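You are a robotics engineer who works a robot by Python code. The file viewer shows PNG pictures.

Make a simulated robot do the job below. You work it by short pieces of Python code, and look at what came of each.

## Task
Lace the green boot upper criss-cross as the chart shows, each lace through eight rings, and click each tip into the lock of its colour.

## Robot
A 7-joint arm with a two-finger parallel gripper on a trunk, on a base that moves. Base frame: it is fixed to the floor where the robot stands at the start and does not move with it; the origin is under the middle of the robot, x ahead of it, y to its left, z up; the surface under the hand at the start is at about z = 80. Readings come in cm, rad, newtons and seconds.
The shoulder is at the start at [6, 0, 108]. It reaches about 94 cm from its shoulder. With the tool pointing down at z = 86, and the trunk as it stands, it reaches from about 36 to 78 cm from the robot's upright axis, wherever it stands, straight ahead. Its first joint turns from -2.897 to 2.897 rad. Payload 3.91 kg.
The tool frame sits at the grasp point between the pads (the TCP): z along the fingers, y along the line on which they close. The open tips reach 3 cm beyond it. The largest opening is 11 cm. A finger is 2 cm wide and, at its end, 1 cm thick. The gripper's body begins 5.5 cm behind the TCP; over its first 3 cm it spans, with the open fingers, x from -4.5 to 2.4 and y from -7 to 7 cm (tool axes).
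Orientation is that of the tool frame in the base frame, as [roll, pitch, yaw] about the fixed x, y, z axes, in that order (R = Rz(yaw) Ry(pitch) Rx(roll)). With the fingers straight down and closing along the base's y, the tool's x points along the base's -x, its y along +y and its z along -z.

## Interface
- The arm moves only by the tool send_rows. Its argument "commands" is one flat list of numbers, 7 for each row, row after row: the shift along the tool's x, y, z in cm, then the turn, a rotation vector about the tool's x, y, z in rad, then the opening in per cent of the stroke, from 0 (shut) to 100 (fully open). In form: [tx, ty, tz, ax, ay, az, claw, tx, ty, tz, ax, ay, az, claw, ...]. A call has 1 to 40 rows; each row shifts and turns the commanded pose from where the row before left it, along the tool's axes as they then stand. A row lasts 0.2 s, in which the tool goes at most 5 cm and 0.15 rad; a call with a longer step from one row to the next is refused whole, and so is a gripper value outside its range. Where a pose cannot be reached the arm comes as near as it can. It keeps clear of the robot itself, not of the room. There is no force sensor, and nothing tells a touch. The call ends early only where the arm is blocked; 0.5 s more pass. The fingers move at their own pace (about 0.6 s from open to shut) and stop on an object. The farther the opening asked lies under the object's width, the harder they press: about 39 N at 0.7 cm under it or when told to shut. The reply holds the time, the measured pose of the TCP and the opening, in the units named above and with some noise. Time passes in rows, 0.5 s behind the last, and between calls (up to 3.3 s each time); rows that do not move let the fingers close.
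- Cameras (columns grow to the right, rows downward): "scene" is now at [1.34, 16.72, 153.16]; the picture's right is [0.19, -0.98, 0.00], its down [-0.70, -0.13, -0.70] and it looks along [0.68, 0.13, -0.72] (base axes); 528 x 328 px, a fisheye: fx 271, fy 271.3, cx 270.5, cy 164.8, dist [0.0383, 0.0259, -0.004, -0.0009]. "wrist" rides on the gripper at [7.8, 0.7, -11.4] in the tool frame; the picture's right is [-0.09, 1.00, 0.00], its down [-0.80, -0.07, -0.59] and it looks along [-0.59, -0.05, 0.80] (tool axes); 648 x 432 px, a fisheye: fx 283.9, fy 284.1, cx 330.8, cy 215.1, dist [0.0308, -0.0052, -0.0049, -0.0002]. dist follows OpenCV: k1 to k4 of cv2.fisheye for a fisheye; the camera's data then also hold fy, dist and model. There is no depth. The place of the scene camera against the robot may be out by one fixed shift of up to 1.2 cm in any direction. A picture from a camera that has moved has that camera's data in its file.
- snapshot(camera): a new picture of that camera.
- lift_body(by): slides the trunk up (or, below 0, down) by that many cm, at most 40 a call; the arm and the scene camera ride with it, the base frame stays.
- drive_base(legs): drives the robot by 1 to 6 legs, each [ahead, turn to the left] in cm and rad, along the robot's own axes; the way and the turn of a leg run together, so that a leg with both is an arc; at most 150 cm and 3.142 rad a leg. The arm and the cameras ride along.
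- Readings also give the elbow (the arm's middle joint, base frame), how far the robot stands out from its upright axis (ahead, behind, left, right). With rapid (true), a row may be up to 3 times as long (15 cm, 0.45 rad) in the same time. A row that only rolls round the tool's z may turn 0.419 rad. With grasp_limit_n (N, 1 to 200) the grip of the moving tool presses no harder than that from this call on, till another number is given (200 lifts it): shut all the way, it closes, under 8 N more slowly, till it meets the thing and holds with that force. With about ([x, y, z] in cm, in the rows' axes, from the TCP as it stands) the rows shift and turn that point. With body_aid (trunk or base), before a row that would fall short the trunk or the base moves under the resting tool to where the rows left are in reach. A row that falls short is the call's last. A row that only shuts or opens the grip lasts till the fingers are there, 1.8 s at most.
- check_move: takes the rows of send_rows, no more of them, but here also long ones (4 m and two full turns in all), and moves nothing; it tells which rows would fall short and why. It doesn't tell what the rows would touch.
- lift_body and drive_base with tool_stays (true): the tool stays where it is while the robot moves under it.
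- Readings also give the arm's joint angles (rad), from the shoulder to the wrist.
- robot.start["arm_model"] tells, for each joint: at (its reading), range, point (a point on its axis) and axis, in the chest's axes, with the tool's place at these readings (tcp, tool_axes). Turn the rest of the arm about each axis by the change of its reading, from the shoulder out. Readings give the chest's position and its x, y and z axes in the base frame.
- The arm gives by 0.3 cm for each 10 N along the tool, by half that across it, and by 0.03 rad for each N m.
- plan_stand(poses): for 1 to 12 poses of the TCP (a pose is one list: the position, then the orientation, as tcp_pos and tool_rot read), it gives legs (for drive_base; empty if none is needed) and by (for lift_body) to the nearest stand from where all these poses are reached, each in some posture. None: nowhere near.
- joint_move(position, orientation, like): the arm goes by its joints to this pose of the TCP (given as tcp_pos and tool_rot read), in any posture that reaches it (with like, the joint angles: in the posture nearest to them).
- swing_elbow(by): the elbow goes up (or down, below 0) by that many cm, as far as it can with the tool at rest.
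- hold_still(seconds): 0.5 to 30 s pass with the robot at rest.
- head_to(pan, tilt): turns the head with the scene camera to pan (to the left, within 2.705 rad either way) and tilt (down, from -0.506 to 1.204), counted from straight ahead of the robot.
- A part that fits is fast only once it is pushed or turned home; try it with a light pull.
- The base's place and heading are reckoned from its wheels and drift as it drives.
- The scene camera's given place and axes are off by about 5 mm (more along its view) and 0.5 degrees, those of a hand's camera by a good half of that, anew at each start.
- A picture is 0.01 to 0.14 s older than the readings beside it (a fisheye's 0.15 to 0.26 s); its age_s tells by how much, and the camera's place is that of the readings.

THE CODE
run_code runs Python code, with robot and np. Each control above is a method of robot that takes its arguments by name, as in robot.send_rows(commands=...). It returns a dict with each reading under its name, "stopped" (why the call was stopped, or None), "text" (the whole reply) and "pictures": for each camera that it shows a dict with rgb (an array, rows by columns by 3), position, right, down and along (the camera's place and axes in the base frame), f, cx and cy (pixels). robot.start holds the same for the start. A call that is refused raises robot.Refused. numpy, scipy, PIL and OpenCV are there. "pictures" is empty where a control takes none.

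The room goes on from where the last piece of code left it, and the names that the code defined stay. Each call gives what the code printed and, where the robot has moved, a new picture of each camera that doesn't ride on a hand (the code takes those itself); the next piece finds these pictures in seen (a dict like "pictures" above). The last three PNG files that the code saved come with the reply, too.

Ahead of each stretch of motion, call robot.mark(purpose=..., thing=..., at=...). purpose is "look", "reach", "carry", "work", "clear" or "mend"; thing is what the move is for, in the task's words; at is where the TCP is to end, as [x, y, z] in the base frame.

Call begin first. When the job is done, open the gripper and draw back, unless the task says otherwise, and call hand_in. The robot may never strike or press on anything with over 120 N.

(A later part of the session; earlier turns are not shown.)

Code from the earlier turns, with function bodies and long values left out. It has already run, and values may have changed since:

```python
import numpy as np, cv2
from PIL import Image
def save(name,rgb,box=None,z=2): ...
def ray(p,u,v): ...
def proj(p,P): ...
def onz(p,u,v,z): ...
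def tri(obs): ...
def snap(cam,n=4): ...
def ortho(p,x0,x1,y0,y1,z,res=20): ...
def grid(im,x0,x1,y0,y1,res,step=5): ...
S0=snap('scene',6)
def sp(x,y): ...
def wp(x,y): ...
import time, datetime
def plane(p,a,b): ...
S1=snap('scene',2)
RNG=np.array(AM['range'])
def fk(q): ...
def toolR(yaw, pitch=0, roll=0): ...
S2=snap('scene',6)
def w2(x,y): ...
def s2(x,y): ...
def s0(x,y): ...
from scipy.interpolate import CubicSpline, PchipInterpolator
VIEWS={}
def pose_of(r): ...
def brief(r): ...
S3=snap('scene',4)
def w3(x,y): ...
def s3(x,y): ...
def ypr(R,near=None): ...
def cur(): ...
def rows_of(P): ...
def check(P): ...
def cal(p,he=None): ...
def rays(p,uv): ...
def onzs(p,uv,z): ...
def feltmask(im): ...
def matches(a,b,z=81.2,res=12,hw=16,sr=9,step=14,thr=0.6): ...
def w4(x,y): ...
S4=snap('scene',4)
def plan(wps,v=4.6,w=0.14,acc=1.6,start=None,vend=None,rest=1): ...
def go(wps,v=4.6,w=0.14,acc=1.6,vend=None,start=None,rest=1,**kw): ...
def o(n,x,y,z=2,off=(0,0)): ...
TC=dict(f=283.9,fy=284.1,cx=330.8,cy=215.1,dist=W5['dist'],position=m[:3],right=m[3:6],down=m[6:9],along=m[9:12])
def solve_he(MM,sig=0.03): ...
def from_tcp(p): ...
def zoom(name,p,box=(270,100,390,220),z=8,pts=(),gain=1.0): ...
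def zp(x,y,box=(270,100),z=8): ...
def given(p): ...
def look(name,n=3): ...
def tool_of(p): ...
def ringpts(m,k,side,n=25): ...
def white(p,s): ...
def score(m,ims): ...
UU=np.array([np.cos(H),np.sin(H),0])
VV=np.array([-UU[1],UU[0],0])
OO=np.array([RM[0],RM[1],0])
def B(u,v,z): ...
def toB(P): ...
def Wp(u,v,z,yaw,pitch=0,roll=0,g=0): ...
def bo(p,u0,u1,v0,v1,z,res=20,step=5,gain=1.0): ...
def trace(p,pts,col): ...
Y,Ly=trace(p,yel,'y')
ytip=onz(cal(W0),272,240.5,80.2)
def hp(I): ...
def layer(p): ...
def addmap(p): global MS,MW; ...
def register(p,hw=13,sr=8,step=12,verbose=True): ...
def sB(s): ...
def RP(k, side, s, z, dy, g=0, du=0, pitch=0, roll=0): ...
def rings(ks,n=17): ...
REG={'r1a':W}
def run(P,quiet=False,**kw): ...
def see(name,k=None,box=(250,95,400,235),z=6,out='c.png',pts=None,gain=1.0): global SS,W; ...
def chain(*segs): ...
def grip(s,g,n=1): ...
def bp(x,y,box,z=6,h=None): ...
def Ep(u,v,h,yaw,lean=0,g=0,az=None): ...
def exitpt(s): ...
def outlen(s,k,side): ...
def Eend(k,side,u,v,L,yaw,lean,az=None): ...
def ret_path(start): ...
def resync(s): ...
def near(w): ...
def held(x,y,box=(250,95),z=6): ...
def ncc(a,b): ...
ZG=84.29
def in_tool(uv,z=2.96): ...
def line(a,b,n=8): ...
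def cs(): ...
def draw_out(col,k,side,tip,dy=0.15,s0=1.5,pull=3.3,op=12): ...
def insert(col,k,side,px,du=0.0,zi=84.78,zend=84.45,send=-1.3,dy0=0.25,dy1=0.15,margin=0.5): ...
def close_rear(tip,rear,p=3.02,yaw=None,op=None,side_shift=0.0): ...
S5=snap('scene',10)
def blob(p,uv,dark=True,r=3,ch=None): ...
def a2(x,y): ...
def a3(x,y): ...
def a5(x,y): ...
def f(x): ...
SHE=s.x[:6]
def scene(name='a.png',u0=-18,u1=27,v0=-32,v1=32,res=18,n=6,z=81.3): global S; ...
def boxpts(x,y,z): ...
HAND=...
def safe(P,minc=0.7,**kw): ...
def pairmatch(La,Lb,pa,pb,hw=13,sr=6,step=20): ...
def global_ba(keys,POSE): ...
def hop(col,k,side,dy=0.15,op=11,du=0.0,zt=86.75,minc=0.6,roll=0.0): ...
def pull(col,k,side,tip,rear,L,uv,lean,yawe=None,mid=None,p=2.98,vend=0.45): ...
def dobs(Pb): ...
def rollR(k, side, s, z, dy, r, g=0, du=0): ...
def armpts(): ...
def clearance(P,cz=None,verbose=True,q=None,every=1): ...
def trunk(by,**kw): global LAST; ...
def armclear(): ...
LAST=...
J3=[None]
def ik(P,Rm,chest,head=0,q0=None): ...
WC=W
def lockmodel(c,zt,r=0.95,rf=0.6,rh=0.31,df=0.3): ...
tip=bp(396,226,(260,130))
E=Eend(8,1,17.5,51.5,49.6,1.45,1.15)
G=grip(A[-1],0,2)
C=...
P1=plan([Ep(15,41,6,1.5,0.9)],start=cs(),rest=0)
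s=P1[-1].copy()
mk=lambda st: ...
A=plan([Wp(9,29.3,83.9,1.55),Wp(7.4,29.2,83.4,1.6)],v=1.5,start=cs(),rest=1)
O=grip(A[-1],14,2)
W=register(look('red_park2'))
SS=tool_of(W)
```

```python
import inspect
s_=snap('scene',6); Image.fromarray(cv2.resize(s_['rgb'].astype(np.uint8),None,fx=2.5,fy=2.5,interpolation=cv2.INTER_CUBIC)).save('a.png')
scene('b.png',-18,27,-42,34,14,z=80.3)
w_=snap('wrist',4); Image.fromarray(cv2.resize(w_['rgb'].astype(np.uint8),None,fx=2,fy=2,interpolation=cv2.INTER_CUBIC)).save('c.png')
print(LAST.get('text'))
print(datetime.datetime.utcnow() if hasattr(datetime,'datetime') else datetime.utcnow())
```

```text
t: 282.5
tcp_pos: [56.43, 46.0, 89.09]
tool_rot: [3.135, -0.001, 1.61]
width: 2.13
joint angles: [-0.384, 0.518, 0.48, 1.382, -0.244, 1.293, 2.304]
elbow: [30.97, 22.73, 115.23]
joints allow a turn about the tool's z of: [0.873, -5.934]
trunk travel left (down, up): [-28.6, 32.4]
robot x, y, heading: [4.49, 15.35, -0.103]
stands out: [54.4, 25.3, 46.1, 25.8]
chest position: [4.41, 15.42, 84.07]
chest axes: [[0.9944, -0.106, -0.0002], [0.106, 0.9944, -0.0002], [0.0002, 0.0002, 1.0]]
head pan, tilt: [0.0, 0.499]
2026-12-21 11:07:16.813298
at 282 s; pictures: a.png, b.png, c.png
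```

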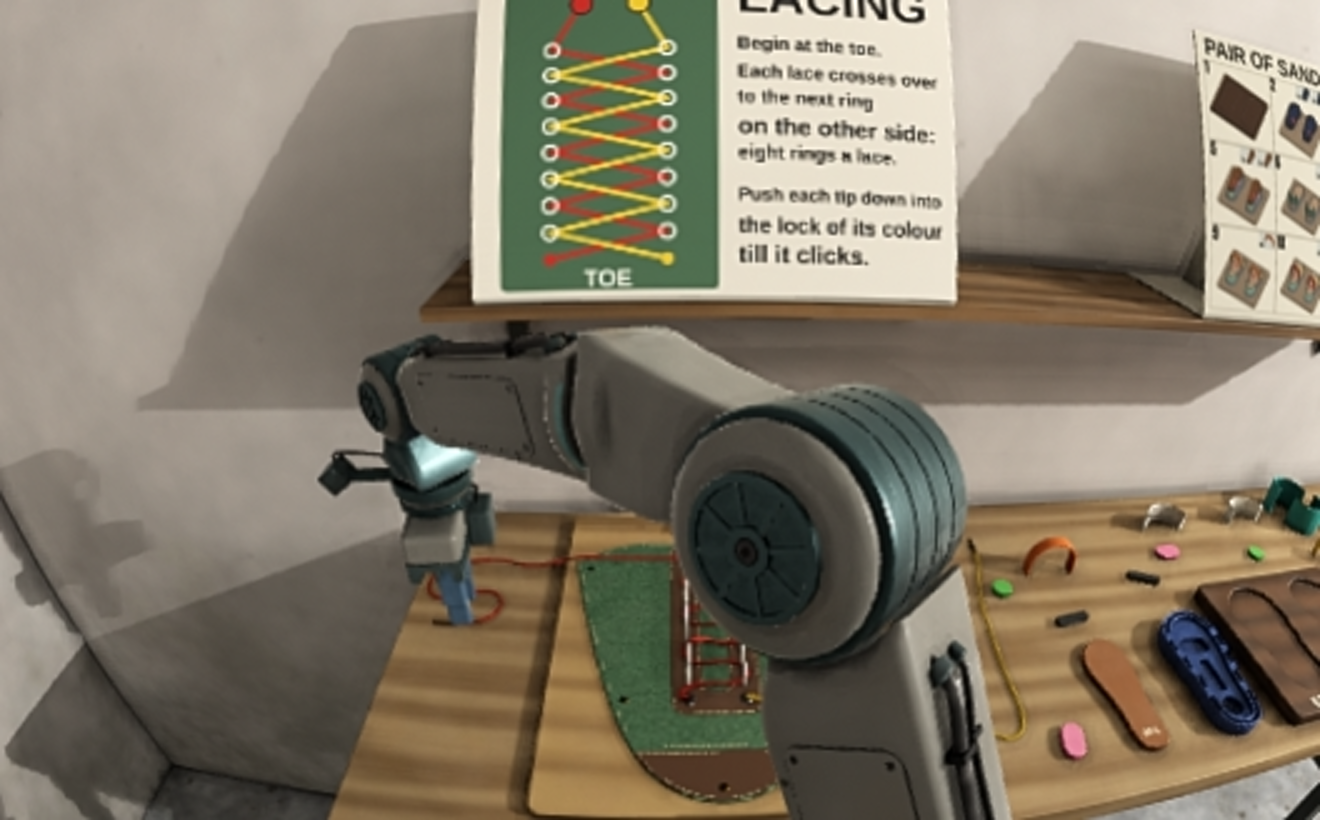

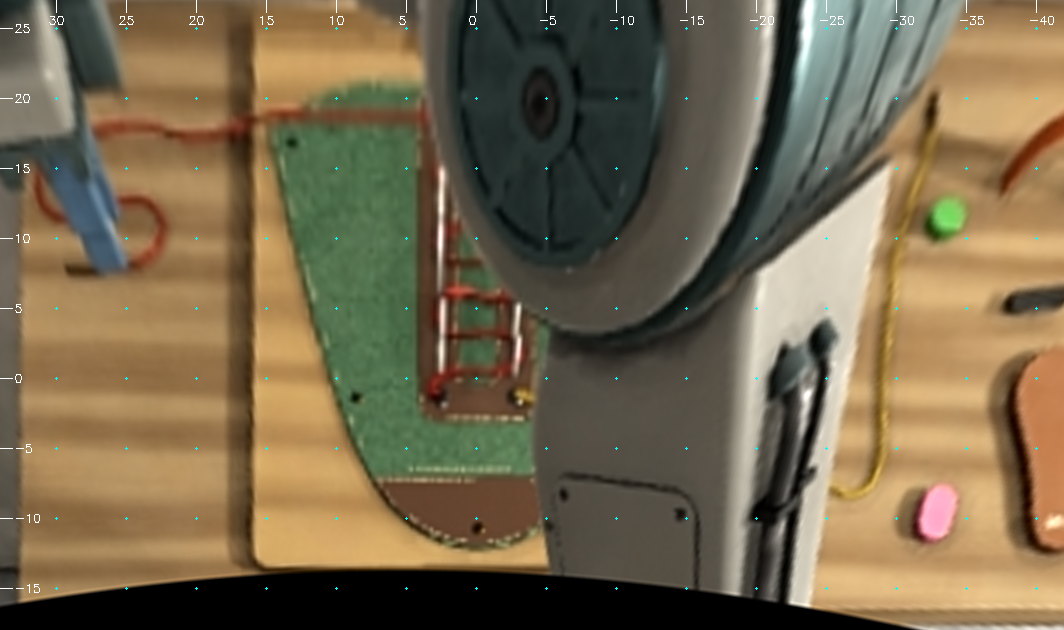

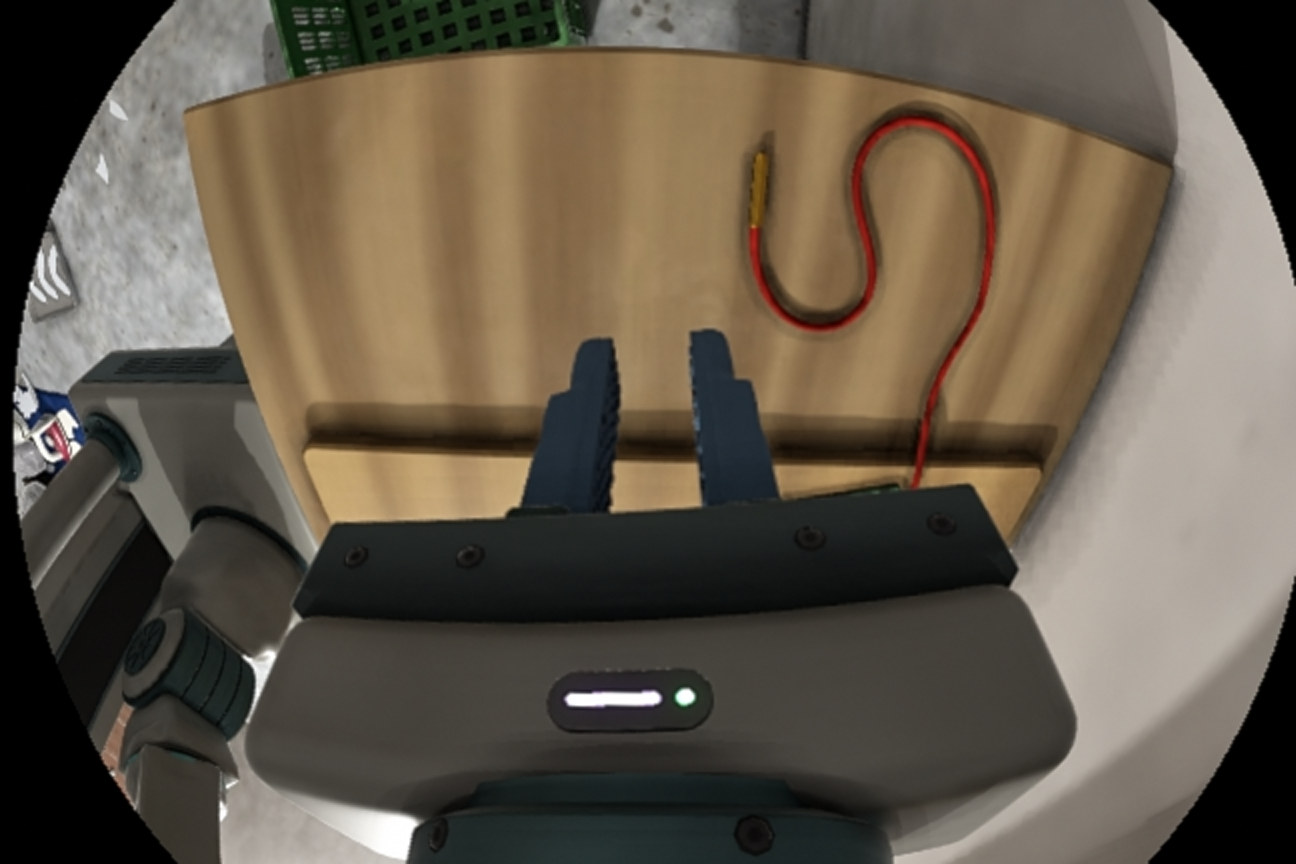

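```python
print(HAND[:,:].round(1).min(0),HAND.max(0),len(HAND))
print(list(VIEWS.keys()))
print(ytip, toB(Y)[::max(1,len(Y)//30)].round(1))
```

```text
[ -4.5  -7.  -20.5   0. ] [7.8 7.  3.2 4.5] 58
['w2', 'w3', 'w4', 'w4b', 'w4c', 'w5', 'w6', 'w7', 'r1a', 'r1b', 'r1c', 'r1d', 'r1e', 'r2a', 'red2b', 'red2c', 'red2d', 'red2e', 'red2f', 'red2g', 'x', 'red3a', 'fix1', 'fix2', 'fix3', 'red3p', 'red3a2', 'red3b', 'red3c', 'red3d', 'red4s', 'fix4', 'fix5', 'fix6', 'red4p', 'red4a', 'red4b', 'red4c', 'red4d', 'red5a', 'red5b', 'red5c', 'red5d', 'bump', 'back', 'red6a', 'red6b', 'red6c', 'red6d', 'red7a', 'red7b', 'red7c', 'red7d', 'red8a', 'red8a2', 'red8b', 'red8c', 'red_park', 'red_park2']
[ 67.087 -11.407  80.2  ] [[ -2.4  -2.4  81.3]
 [ -2.9  -4.9  81.3]
 [ -3.3  -7.3  81.3]
 [ -3.5  -9.7  81.3]
 [ -3.4 -12.2  81.3]
 [ -2.9 -14.6  81.3]
 [ -1.6 -17.1  80.2]
 [  0.5 -18.7  80.2]
 [  3.4 -19.4  80.2]
 [  6.5 -19.5  80.2]
 [  9.7 -19.4  80.2]
 [ 13.1 -19.2  80.2]
 [ 16.8 -19.1  80.2]
 [ 21.1 -19.7  80.2]
 [ 23.9 -22.6  80.2]
 [ 20.6 -24.7  80.2]
 [ 16.6 -25.   80.2]
 [ 12.9 -24.8  80.2]
 [  9.4 -24.6  80.2]
 [  6.  -24.3  80.2]
 [  2.9 -24.1  80.2]
 [  0.  -24.   80.2]
 [ -2.7 -24.   80.2]
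 [ -5.4 -24.3  80.2]
 [ -8.2 -25.7  80.2]
 [ -8.  -28.1  80.2]
 [ -5.2 -29.3  80.2]
 [ -2.5 -29.5  80.2]
 [  0.5 -29.4  80.2]
 [  3.5 -29.4  80.2]]
at 282 s; pictures: none, as the robot has not moved
```

```python
for nm_,p in [('S0',S0),('S1',S1),('S2',S2),('S3',S3),('S4',S4),('S5',S5)]:
    print(nm_,np.round(toB(p['position']),1),np.round(p['along'],2))
for k,p in VIEWS.items():
    print(k,toB(p['position']).round(1),np.round(p['along'],2))
ims=[bo(cal(S3,SHE) if False else S3,-18,28,-48,5,80.2,14,5,1.2), bo(S4,-18,28,-48,5,80.2,14,5,1.2)]
Image.fromarray(np.hstack(ims)).save('a.png')
```

```text
S0 [-48.2 -10.4 153.2] [ 0.68  0.13 -0.72]
S1 [-57.8  -6.8 150.1] [-0.01  0.36 -0.93]
S2 [-43.3   3.5 153.2] [ 0.69 -0.07 -0.72]
S3 [-43.3   3.5 135.2] [ 0.69 -0.07 -0.72]
S4 [-43.3   3.5 135.2] [ 0.69 -0.07 -0.72]
S5 [-43.3   3.5 161.3] [ 0.69 -0.07 -0.72]
w2 [-11.6  -9.4 119.7] [ 0.58 -0.11 -0.8 ]
w3 [-11.7  -9.3 101.8] [ 0.58 -0.11 -0.8 ]
w4 [  1.1 -10.2  98.9] [ 0.11  0.58 -0.8 ]
w4b [  1.1 -10.2  98.9] [ 0.11  0.58 -0.8 ]
w4c [  1.1 -10.2  98.8] [ 0.11  0.58 -0.8 ]
w5 [20.  26.9 97.6] [-0.48  0.12 -0.87]
w6 [24.2 27.1 95.1] [-0.58  0.14 -0.8 ]
w7 [24.4 27.4 94.3] [-0.58  0.11 -0.8 ]
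r1a [ 0.4 -7.  97.5] [-0.04  0.6  -0.8 ]
r1b [ 0.3 -8.9 95.8] [ 0.02  0.59 -0.81]
r1c [  0.4 -12.2  97.4] [ 0.03  0.59 -0.8 ]
r1d [  0.8 -12.5  95.8] [ 0.01  0.6  -0.8 ]
r1e [ -0.3 -24.7 136.2] [ 0.01  0.59 -0.8 ]
r2a [ 4.2  6.7 97.8] [-0.24 -0.54 -0.8 ]
red2b [ 4.1  8.7 95.7] [-0.2  -0.56 -0.8 ]
red2c [ 4.4 11.8 97.5] [-0.19 -0.56 -0.8 ]
red2d [ 4.6 12.  95.7] [-0.2  -0.56 -0.8 ]
red2e [ 4.6 11.9 95.7] [-0.2  -0.56 -0.8 ]
red2f [ 4.6 11.9 95.7] [-0.2  -0.56 -0.8 ]
red2g [ 5.  16.5 97.1] [-0.19 -0.56 -0.8 ]
x [-19.5  19.6 181.9] [ 0.54 -0.05 -0.84]
red3a [ 5.5 -6.4 97.9] [-0.04  0.6  -0.8 ]
fix1 [ 4.2 -8.6 97.4] [ 0.    0.59 -0.8 ]
fix2 [-0.3 -8.  98. ] [ 0.19  0.56 -0.8 ]
fix3 [ 1.3 -6.3 98.4] [ 0.17  0.57 -0.8 ]
red3p [ 7.5  0.1 96.3] [ 0.03  0.59 -0.81]
red3a2 [ 5.2 -6.9 97.9] [-0.04  0.59 -0.8 ]
red3b [ 5.3 -9.3 95.8] [ 0.02  0.6  -0.8 ]
red3c [  5.8 -12.   97.9] [ 0.02  0.6  -0.8 ]
red3d [  5.8 -12.7  95.7] [ 0.02  0.6  -0.8 ]
red4s [ 8.1 -0.5 95.8] [-0.2  -0.57 -0.8 ]
fix4 [ 8.2  8.7 97.6] [-0.21 -0.56 -0.8 ]
fix5 [ 3.4  8.  97.8] [-0.01 -0.59 -0.81]
fix6 [ 5.   5.1 98.5] [-0.06 -0.59 -0.81]
red4p [ 7.9 -0.6 96.5] [-0.17 -0.57 -0.81]
red4a [ 9.1  6.3 97.9] [-0.26 -0.54 -0.8 ]
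red4b [ 9.1  8.7 96. ] [-0.19 -0.56 -0.81]
red4c [ 9.7 11.4 98. ] [-0.2  -0.56 -0.81]
red4d [ 9.5 12.1 95.9] [-0.19 -0.56 -0.81]
red5a [10.3 -7.2 97.8] [-0.04  0.59 -0.81]
red5b [10.5 -8.9 96. ] [ 0.01  0.59 -0.81]
red5c [ 10.7 -11.8  97.7] [ 0.02  0.59 -0.81]
red5d [ 11.1 -12.4  95.8] [ 0.01  0.6  -0.8 ]
bump [  8.7  -1.7 116. ] [-0.16 -0.52 -0.84]
back [  5.7  -1.5 115.5] [-0.27 -0.55 -0.79]
red6a [12.9  6.5 97.8] [-0.17 -0.56 -0.81]
red6b [14.3  8.8 95.8] [-0.19 -0.57 -0.8 ]
red6c [14.5 11.6 97.3] [-0.19 -0.57 -0.8 ]
red6d [14.6 12.  95.8] [-0.19 -0.57 -0.8 ]
red7a [15.  -7.2 97.6] [-0.04  0.59 -0.8 ]
red7b [15.5 -9.2 95.9] [ 0.02  0.6  -0.8 ]
red7c [ 16.  -12.   97.3] [ 0.02  0.6  -0.8 ]
red7d [ 15.8 -12.4  95.7] [ 0.02  0.59 -0.81]
red8a [19.2  6.3 97.5] [-0.25 -0.54 -0.81]
red8a2 [19.2  6.3 97.5] [-0.24 -0.54 -0.81]
red8b [19.4  8.6 95.8] [-0.2  -0.56 -0.8 ]
red8c [19.7 11.5 97.3] [-0.2  -0.56 -0.8 ]
red_park [12.  36.8 94.8] [-0.16 -0.58 -0.8 ]
red_park2 [  3.5  31.6 100.4] [-0.02 -0.59 -0.8 ]
at 282 s; pictures: a.png
```

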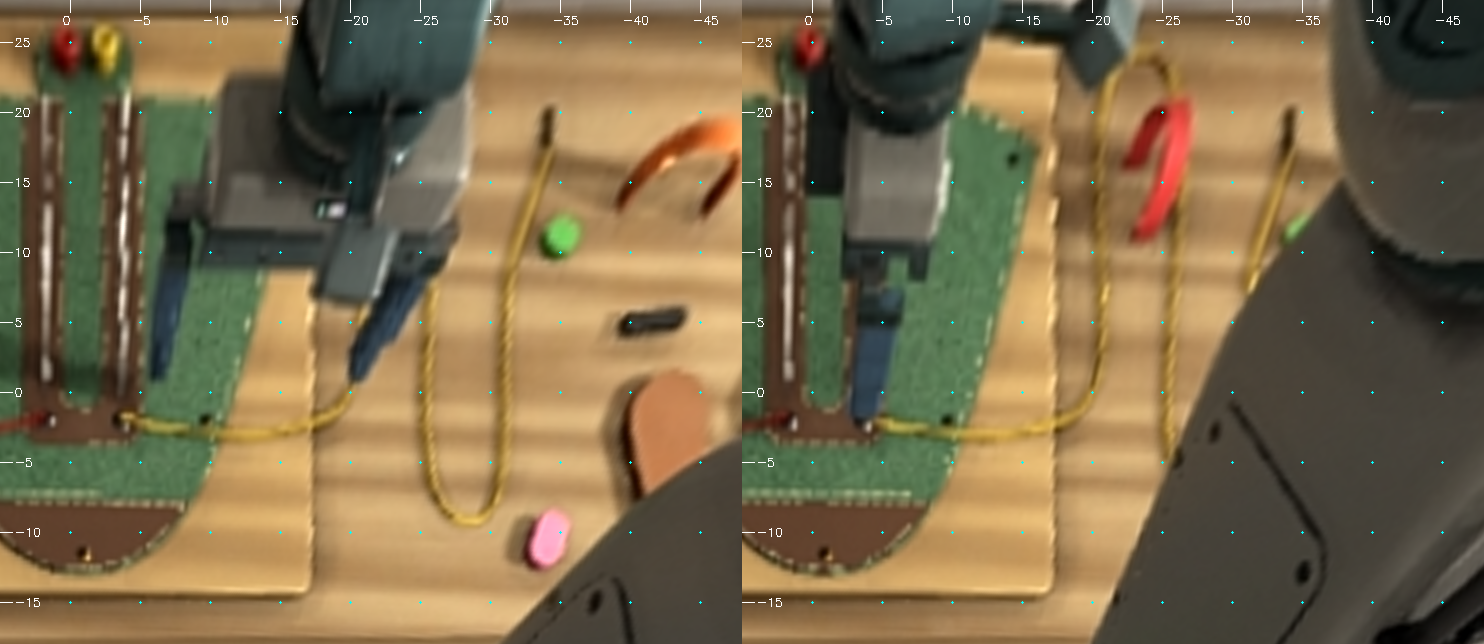

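```python
for nm_,fn in [('w2','a.png'),('w3','b.png')]:
    p=VIEWS[nm_]; Image.fromarray(cv2.resize(np.clip(p['rgb'],0,255).astype(np.uint8),None,fx=2.2,fy=2.2,interpolation=cv2.INTER_CUBIC)).save(fn)
ims=[bo(cal(VIEWS['w2']),-18,28,-48,5,80.2,14,5,1.2), bo(cal(S5,SHE),-18,28,-48,5,80.2,14,5,1.2)]
Image.fromarray(np.hstack(ims)).save('c.png')
```

```text
at 282 s; pictures: a.png, b.png, c.png
```

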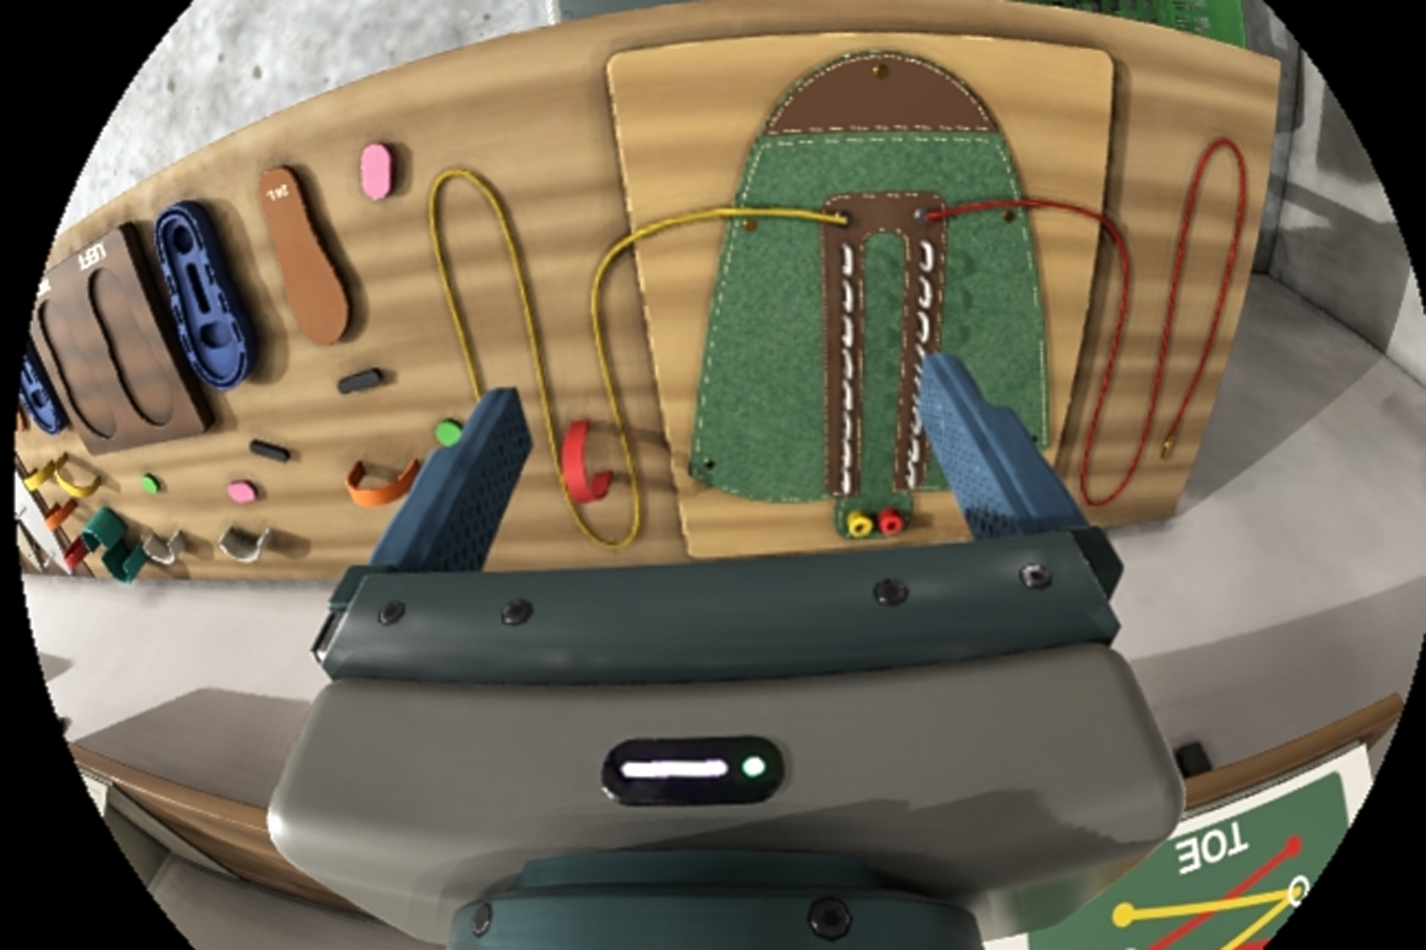

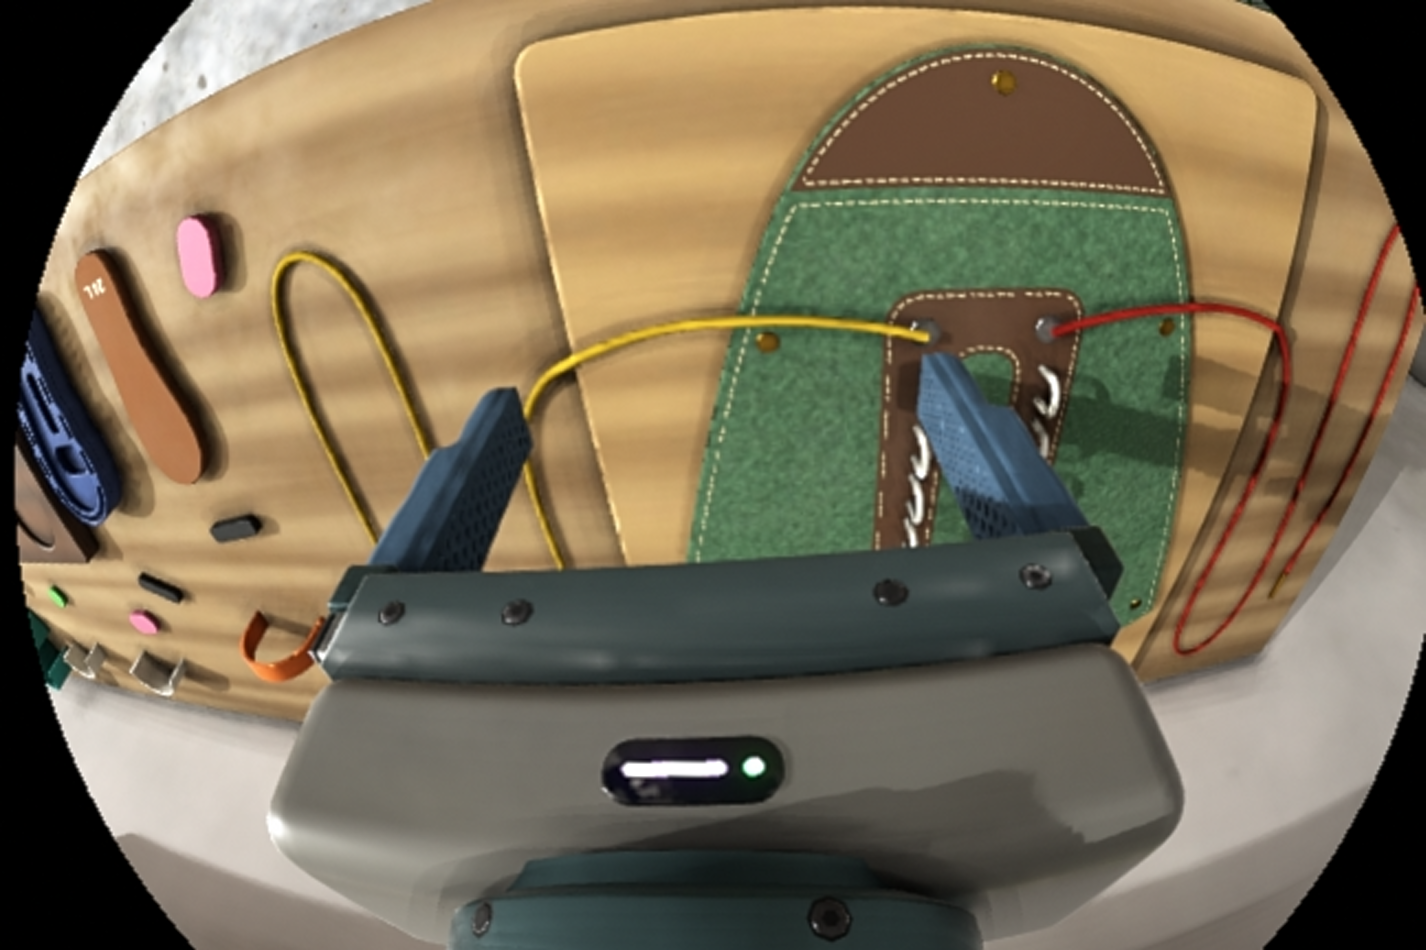

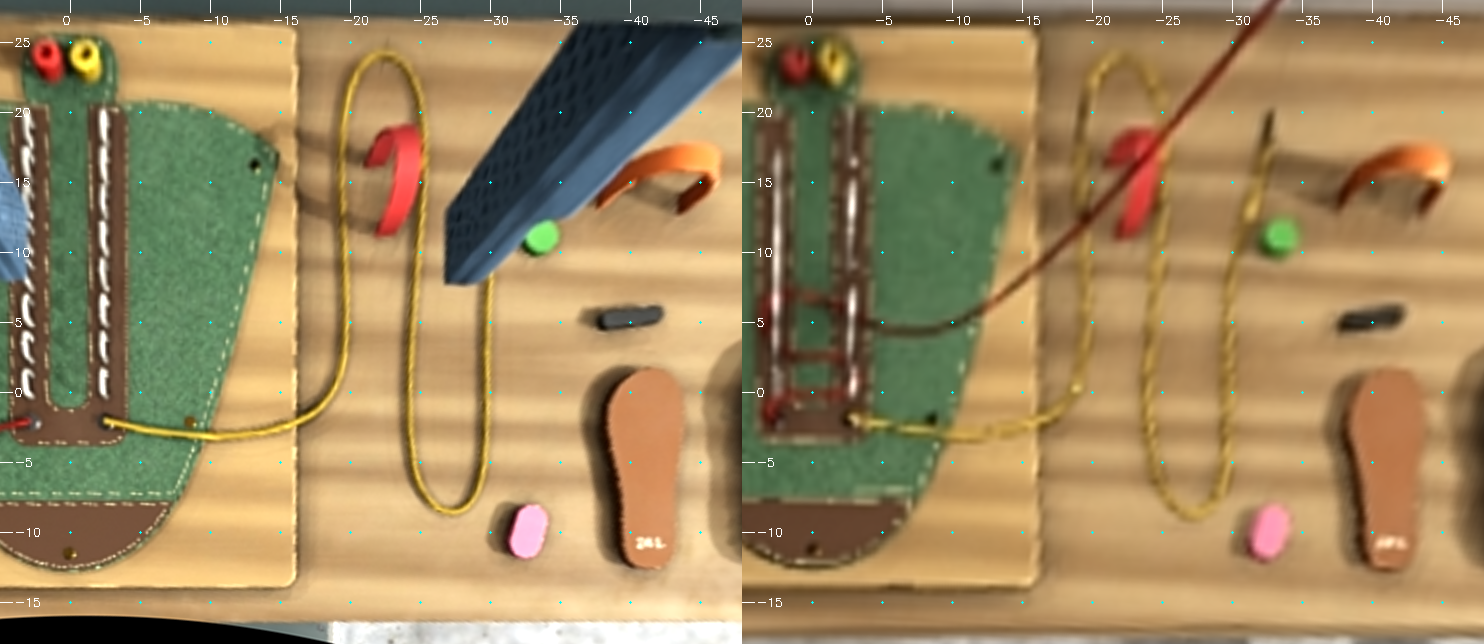

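```python
print(HAND[HAND[:,3]>0].round(1)); print(RNG.round(2))
Sx=cal(snap('scene',10),SHE); s=cur(); R=toolR(*s[3:6])
pts=[s[:3]+R@np.array([x,0.7,z]) for x in (0,4,8,10,12) for z in (3,0,-5,-10,-12,-14,-16,-20)]
zoom('a.png',Sx,(115,130,215,260),9,pts,1.5)
print(cal(TC)['position'])
```

```text
[[  7.8   0.7 -11.4   2.4]
 [  0.    0.  -13.5   4.5]
 [  0.    0.  -16.    4.5]
 [  0.    0.  -20.5   3.4]]
[[-2.86  2.86]
 [-1.47  2.06]
 [-2.57  2.57]
 [ 0.03  2.57]
 [-2.86  2.86]
 [-2.01  2.01]
 [-3.    3.  ]]
[  8.316   0.879 -11.585]
at 282 s; pictures: a.png
```

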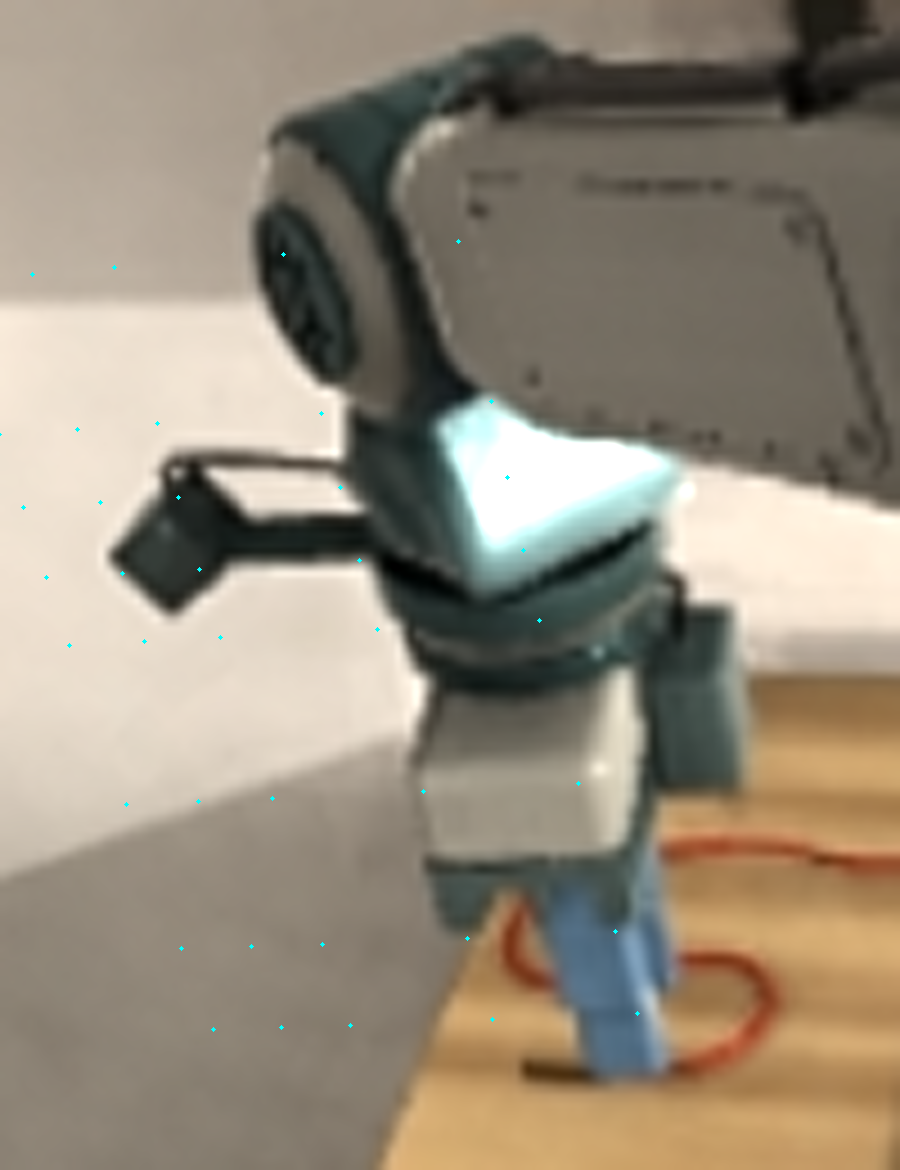

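```python
def wo(p,u,v0,v1,z0,z1,res=14,gain=1.1):
    vs=v1-np.arange(int((v1-v0)*res))/res; zs=z1-np.arange(int((z1-z0)*res))/res
    Zg,Vg=np.meshgrid(zs,vs,indexing='ij'); P=OO+u*UU+Vg[...,None]*VV+Zg[...,None]*np.array([0,0,1.0])
    uv=proj(p,P).astype(np.float32); im=np.clip(cv2.remap(p['rgb'].astype(np.float32),uv[...,0],uv[...,1],cv2.INTER_CUBIC)*gain,0,255).astype(np.uint8)
    for v in range(int(np.ceil(v0/5)*5),int(v1),5):
        cv2.putText(im,str(v),(int((v1-v)*res)-8,12),0,0.4,(0,0,255),1)
        for z in range(int(np.ceil(z0/5)*5),int(z1),5):
            cv2.circle(im,(int((v1-v)*res),int((z1-z)*res)),1,(0,255,255),-1); cv2.putText(im,str(z),(0,int((z1-z)*res)+4),0,0.4,(0,0,255),1)
    return im
ims=[wo(cal(p,SHE),27,15,58,68,118,12) for p in (S0,S2,S3)]+[wo(cal(S4,SHE),27,15,58,68,118,12),wo(cal(S5,SHE),27,15,58,68,118,12),wo(Sx,27,15,58,68,118,12)]
Image.fromarray(np.vstack([np.hstack(ims[:3]),np.hstack(ims[3:])])).save('a.png')
zoom('b.png',VIEWS['red_park2'],(480,20,648,300),4,(),1.2)
zoom('c.png',VIEWS['w2'],(480,120,648,330),5,(),1.2);
```

```text
at 282 s; pictures: a.png, b.png, c.png
```

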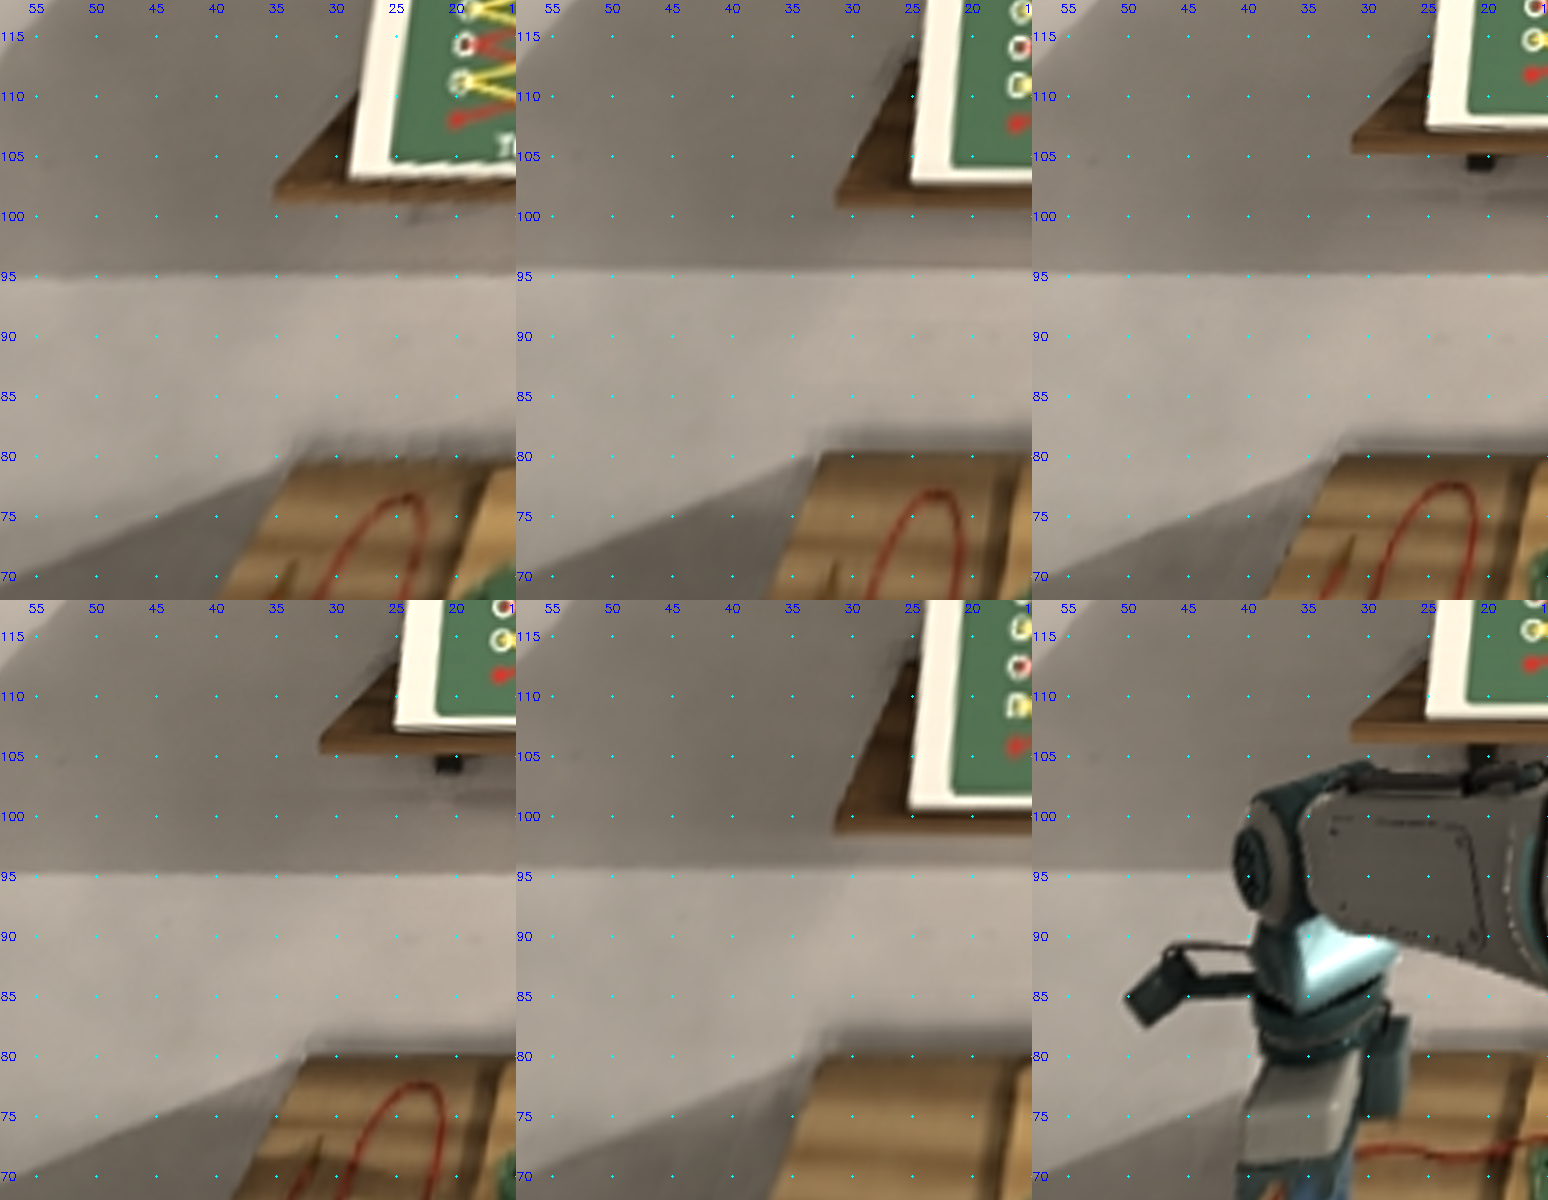

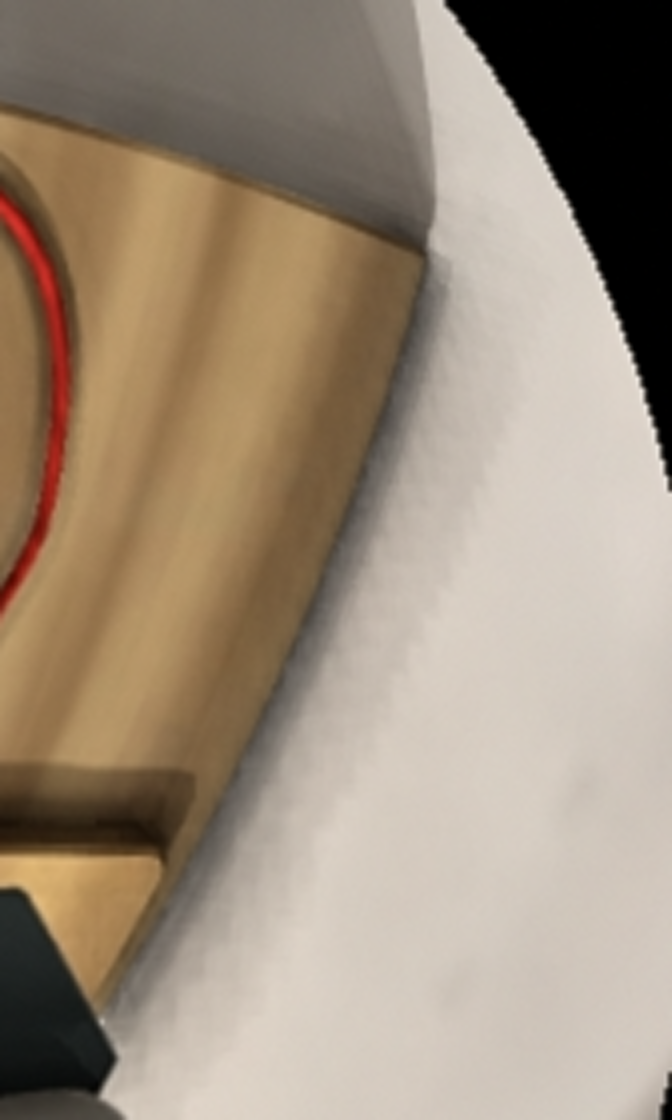

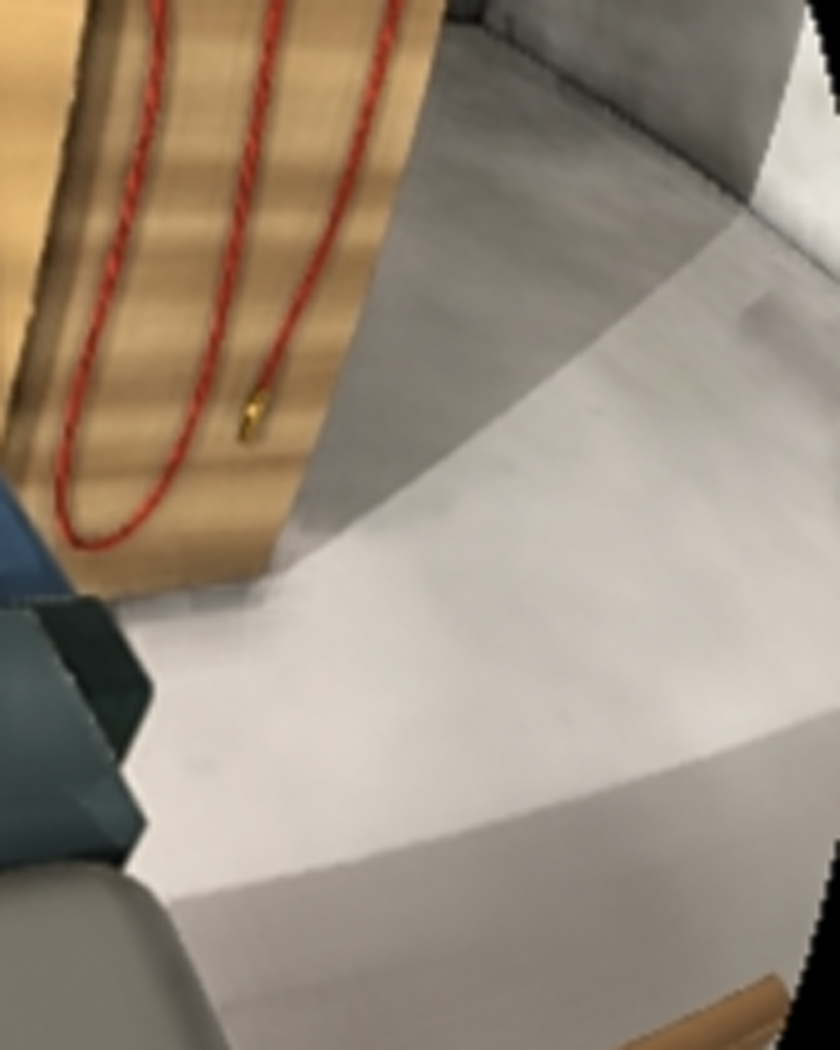

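```python
from scipy.linalg import solve_banded
def resample(Pp,n):
    d=np.r_[0,np.cumsum(np.linalg.norm(np.diff(Pp,axis=0),axis=1))]; t=np.linspace(0,d[-1],n); return np.c_[[np.interp(t,d,Pp[:,i]) for i in range(3)]].T,d[-1]
STRAP=np.array([[13.75-2.7*np.cos(a),-22.05-0.35*np.cos(a)+o,80+4.5*np.sin(a)] for a in np.linspace(0,np.pi,15) for o in(-0.5,0.5)])
OBST={'strap':(STRAP,0.2),'green':(np.array([[11,-33.3,80.3]]),1.3),'pink':(np.array([[-10.3,-32.6,80.3],[-8.6,-32.8,80.3]]),1.3)}
def ground(X):
    e=np.minimum(16-np.abs(X[:,1]),np.minimum(X[:,0]+14,26-X[:,0])); g=80.2+1.1*np.clip(e/0.6+0.7,0,1)
    return np.where((X[:,0]<-16.7)|(X[:,1]>32.3),0,g)
def lsim(X0,path,Lg=2.5,mu=0.7,dt=0.002,damp=2.0,fix0=2,hold=1.0,rec=25):
    # path: rows [u,v,z,dirx,diry,dirz] each 0.2 s for the held end
    X=X0.copy(); n=len(X); h=np.linalg.norm(np.diff(X,axis=0),axis=1).mean(); V=np.zeros_like(X); g=981.; kb=g*Lg**3/h**4
    w=np.ones(n); w[:fix0]=0; w[-2:]=0; T=0.2*(len(path)-1)+hold; tt=np.arange(len(path))*0.2; out=[]; f=PchipInterpolator(tt,path,axis=0); ts=np.arange(0,T,dt); F=f(np.minimum(ts,tt[-1]))
    lam=np.zeros(n-1); mind={k:99 for k in OBST}
    for it in range(len(ts)):
        c=X[:-2]-2*X[1:-1]+X[2:]; a=np.zeros_like(X); a[:-2]-=c; a[1:-1]+=2*c; a[2:]-=c; a*=kb; a[:,2]-=g
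        cv=V[:-2]-2*V[1:-1]+V[2:]; a[:-2]-=8*cv; a[1:-1]+=16*cv; a[2:]-=8*cv
        e=np.diff(X,axis=0); e/=np.linalg.norm(e,axis=1)[:,None]; ft=lam[:,None]*e; a[:-1]+=ft; a[1:]-=ft
        Y=X+(V*(1-damp*dt)+a*dt)*dt*w[:,None]
        gz=ground(Y); pen=np.where(Y[:,2]>gz-1.5,np.maximum(gz-Y[:,2],0),0)*w; Y[:,2]+=pen
        d=Y[:,:2]-X[:,:2]; dn=np.linalg.norm(d,axis=1)+1e-12; Y[:,:2]-=d*np.minimum(1,mu*np.minimum(pen,6*g*dt*dt)/dn)[:,None]
        dr=F[it,3:]/np.linalg.norm(F[it,3:]); Y[-1]=F[it,:3]+h*dr; Y[-2]=F[it,:3]
        e=np.diff(Y,axis=0); l=np.linalg.norm(e,axis=1); e/=l[:,None]; ab=np.zeros((3,n-1)); ab[1]=w[:-1]+w[1:]+1e-3; o=-w[1:-1]*(e[:-1]*e[1:]).sum(1); ab[0,1:]=o; ab[2,:-1]=o
        rhs=(l-h)*((w[:-1]+w[1:])>0); dl=solve_banded((1,1),ab,rhs,check_finite=False); dx=dl[:,None]*e; Y[:-1]+=dx*w[:-1,None]; Y[1:]-=dx*w[1:,None]; lam=0.98*lam+0.3*dl/dt**2
        V=(Y-X)/dt; X=Y
        if it%rec==0:
            out.append(X.copy())
            for k,(O_,r) in OBST.items(): mind[k]=min(mind[k],np.linalg.norm(X[:,None]-O_[None],axis=2).min()-r-0.15)
    return np.array(out),{k:round(float(v),1) for k,v in mind.items()}
def path_of(P):
    return np.array([np.r_[toB(exitpt(s)),(lambda d:[d@UU,d@VV,d[2]])(toolR(*s[3:6])[:,0])] for s in P])
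def draw(outs,name='a.png',every=8,u0=-26,u1=28,v0=-42,v1=34,res=9,bg=None):
    ims=[]
    for out in outs:
        im=bo(cal(S5,SHE) if bg is None else bg,u0,u1,v0,v1,80.6,res,5,0.55)
        for j,X in enumerate(list(out[::every])+[out[-1]]):
            last=j==len(out[::every]); col=(255,255,255) if last else tuple(int(x) for x in cv2.applyColorMap(np.uint8([[255*j*every/len(out)]]),cv2.COLORMAP_RAINBOW)[0,0][::-1])
            for a,b in zip(X[:-1],X[1:]):
                if last or 75<a[2]<85.5: cv2.line(im,(int((v1-a[1])*res),int((u1-a[0])*res)),(int((v1-b[1])*res),int((u1-b[0])*res)),col,2 if last else 1,cv2.LINE_AA)
        ims.append(im)
    while len(ims)%2: ims.append(ims[0]*0)
    Image.fromarray(np.vstack([np.hstack(ims[i:i+2]) for i in range(0,len(ims),2)])).save(name)
Yb=toB(Y); print(Yb[-8:].round(1))
Yc=np.vstack([Yb[Yb[:,0]<30]]); i=np.where((Yc[:,1]<-28)&(Yc[:,0]<16.0))[0][-1]; Yc=np.vstack([Yc[:i+1],[[17.1,-32.3,80.2]]])
Yc=CubicSpline(np.r_[0,np.cumsum(np.linalg.norm(np.diff(Yc,axis=0),axis=1))],Yc); Yc=Yc(np.linspace(0,Yc.x[-1],800)); XY0,LY=resample(Yc,88); XY0[:,2]=ground(XY0); print(LY)
t0=time.time()
s0=Wp(17.0,-32.3,83.2,0.6)
def trial(wps,start=s0,X0=None,**kw):
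    P=plan(wps,start=start,rest=1); o,m=lsim(XY0 if X0 is None else X0,path_of(P),**kw); print(len(P),m); return o
o1=trial([Ep(13,-30.5,2,0.6),Ep(6,-29,10,0.6,0.2),Ep(7,-29,32,0.7,0.6),Ep(10,-28,58,0.8,0.8),Ep(9,-21,67,0.9,0.8),Ep(2,-12,72,1.0,0.8)])
print(time.time()-t0); draw([o1],every=5)
```

```text
[[ -1.5 -29.5  80.2]
 [ -0.5 -29.5  80.2]
 [  0.5 -29.4  80.2]
 [  1.5 -29.4  80.2]
 [  2.5 -29.4  80.2]
 [  3.5 -29.4  80.2]
 [  4.5 -29.4  80.2]
 [  5.6 -29.6  80.2]]
105.46481745178654
24 {'strap': 0.0, 'green': -0.0, 'pink': 3.0}
1.1523871421813965
at 282 s; pictures: a.png
```

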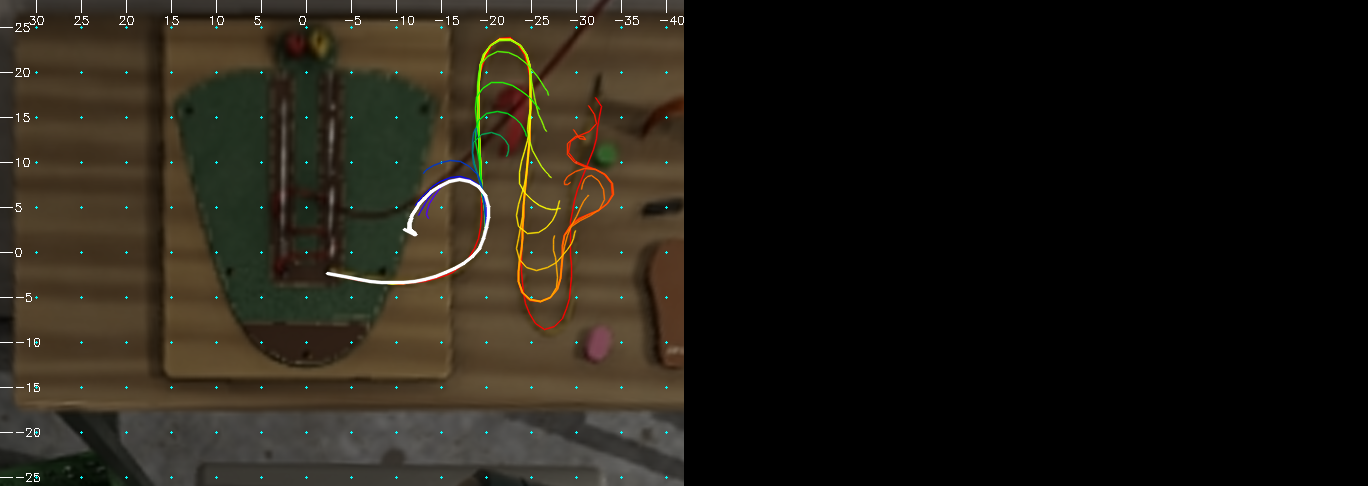

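```python
def mind_trace(o): return np.array([np.linalg.norm(X[:,None]-STRAP[None],axis=2).min()-0.35 for X in o])
base=[Ep(15,-30.5,3,0.6),Ep(10,-29,12,0.6,0.35),Ep(10,-29,30,0.7,0.8)]
outs=[]
for nm_,tail in [('A',[Ep(12,-28,52,0.8,0.9),Ep(11,-20,58,0.9,0.9),Ep(8,-8,62,1.0,0.9),Ep(2,-4,70,1.0,0.9)]),
            ('B',[Ep(12,-28,56,0.8,0.9),Ep(11,-19,60,0.9,0.9),Ep(9,-8,61,1.0,0.9),Ep(4,0,66,1.0,0.9)]),
            ('C',[Ep(12,-26,48,0.8,0.9),Ep(11,-18,54,0.9,0.9),Ep(9,-8,58,1.0,0.9),Ep(4,0,64,1.0,0.9)]),
            ('D',[Ep(12,-28,60,0.8,0.9),Ep(11,-19,62,0.9,0.9),Ep(9,-8,63,1.0,0.9),Ep(4,0,66,1.0,0.9)])]:
    for Lg,mu in [(2.0,0.5),(3.0,0.9),(2.5,0.7)]:
        print(nm_,Lg,mu,end=' '); o=trial(base+tail,Lg=Lg,mu=mu)
    outs.append(o); print(mind_trace(o)[::4].round(1))
draw(outs,every=4)
```

```text
A 2.0 0.5 25 {'strap': -0.1, 'green': -0.9, 'pink': 3.0}
A 3.0 0.9 25 {'strap': -0.1, 'green': -0.0, 'pink': 3.0}
A 2.5 0.7 25 {'strap': 0.1, 'green': -0.3, 'pink': 3.0}
[1.5 1.5 1.5 1.5 1.5 1.5 1.5 1.5 1.5 1.5 1.5 1.3 0.8 1.8 1.8 1.8 1.8 1.8 0.1 1.1 2.5 3.  4.6 4.8 4.8 4.8 4.8 4.8 4.8 4.8]
B 2.0 0.5 25 {'strap': 0.1, 'green': -0.9, 'pink': 3.0}
B 3.0 0.9 25 {'strap': -0.1, 'green': -0.0, 'pink': 3.0}
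B 2.5 0.7 25 {'strap': 0.0, 'green': -0.2, 'pink': 3.0}
[1.5 1.5 1.5 1.5 1.5 1.5 1.5 1.5 1.5 1.5 1.5 1.2 0.9 1.8 1.8 1.8 1.8 1.9 0.2 0.3 1.6 2.8 3.3 4.6 4.5 4.5 4.5 4.5 4.5 4.5]
C 2.0 0.5 24 {'strap': 0.8, 'green': -1.0, 'pink': 3.0}
C 3.0 0.9 24 {'strap': 0.6, 'green': -0.0, 'pink': 3.0}
C 2.5 0.7 24 {'strap': 0.8, 'green': -0.3, 'pink': 3.0}
[1.5 1.5 1.5 1.5 1.5 1.5 1.5 1.5 1.5 1.5 1.5 1.4 0.8 1.6 1.8 1.8 1.8 1.3 1.3 2.  2.8 3.  3.5 3.5 3.5 3.5 3.5 3.5]
D 2.0 0.5 26 {'strap': -0.0, 'green': -1.0, 'pink': 3.0}
D 3.0 0.9 26 {'strap': -0.0, 'green': -0.0, 'pink': 3.0}
D 2.5 0.7 26 {'strap': -0.2, 'green': -0.3, 'pink': 3.0}
[1.5 1.5 1.5 1.5 1.5 1.5 1.5 1.5 1.5 1.5 1.5 1.4 0.8 1.8 1.8 1.8 1.8 2.  1.2 0.2 0.2 1.1 2.6 3.4 4.3 4.4 4.4 4.4 4.4 4.4]
at 282 s; pictures: a.png
```

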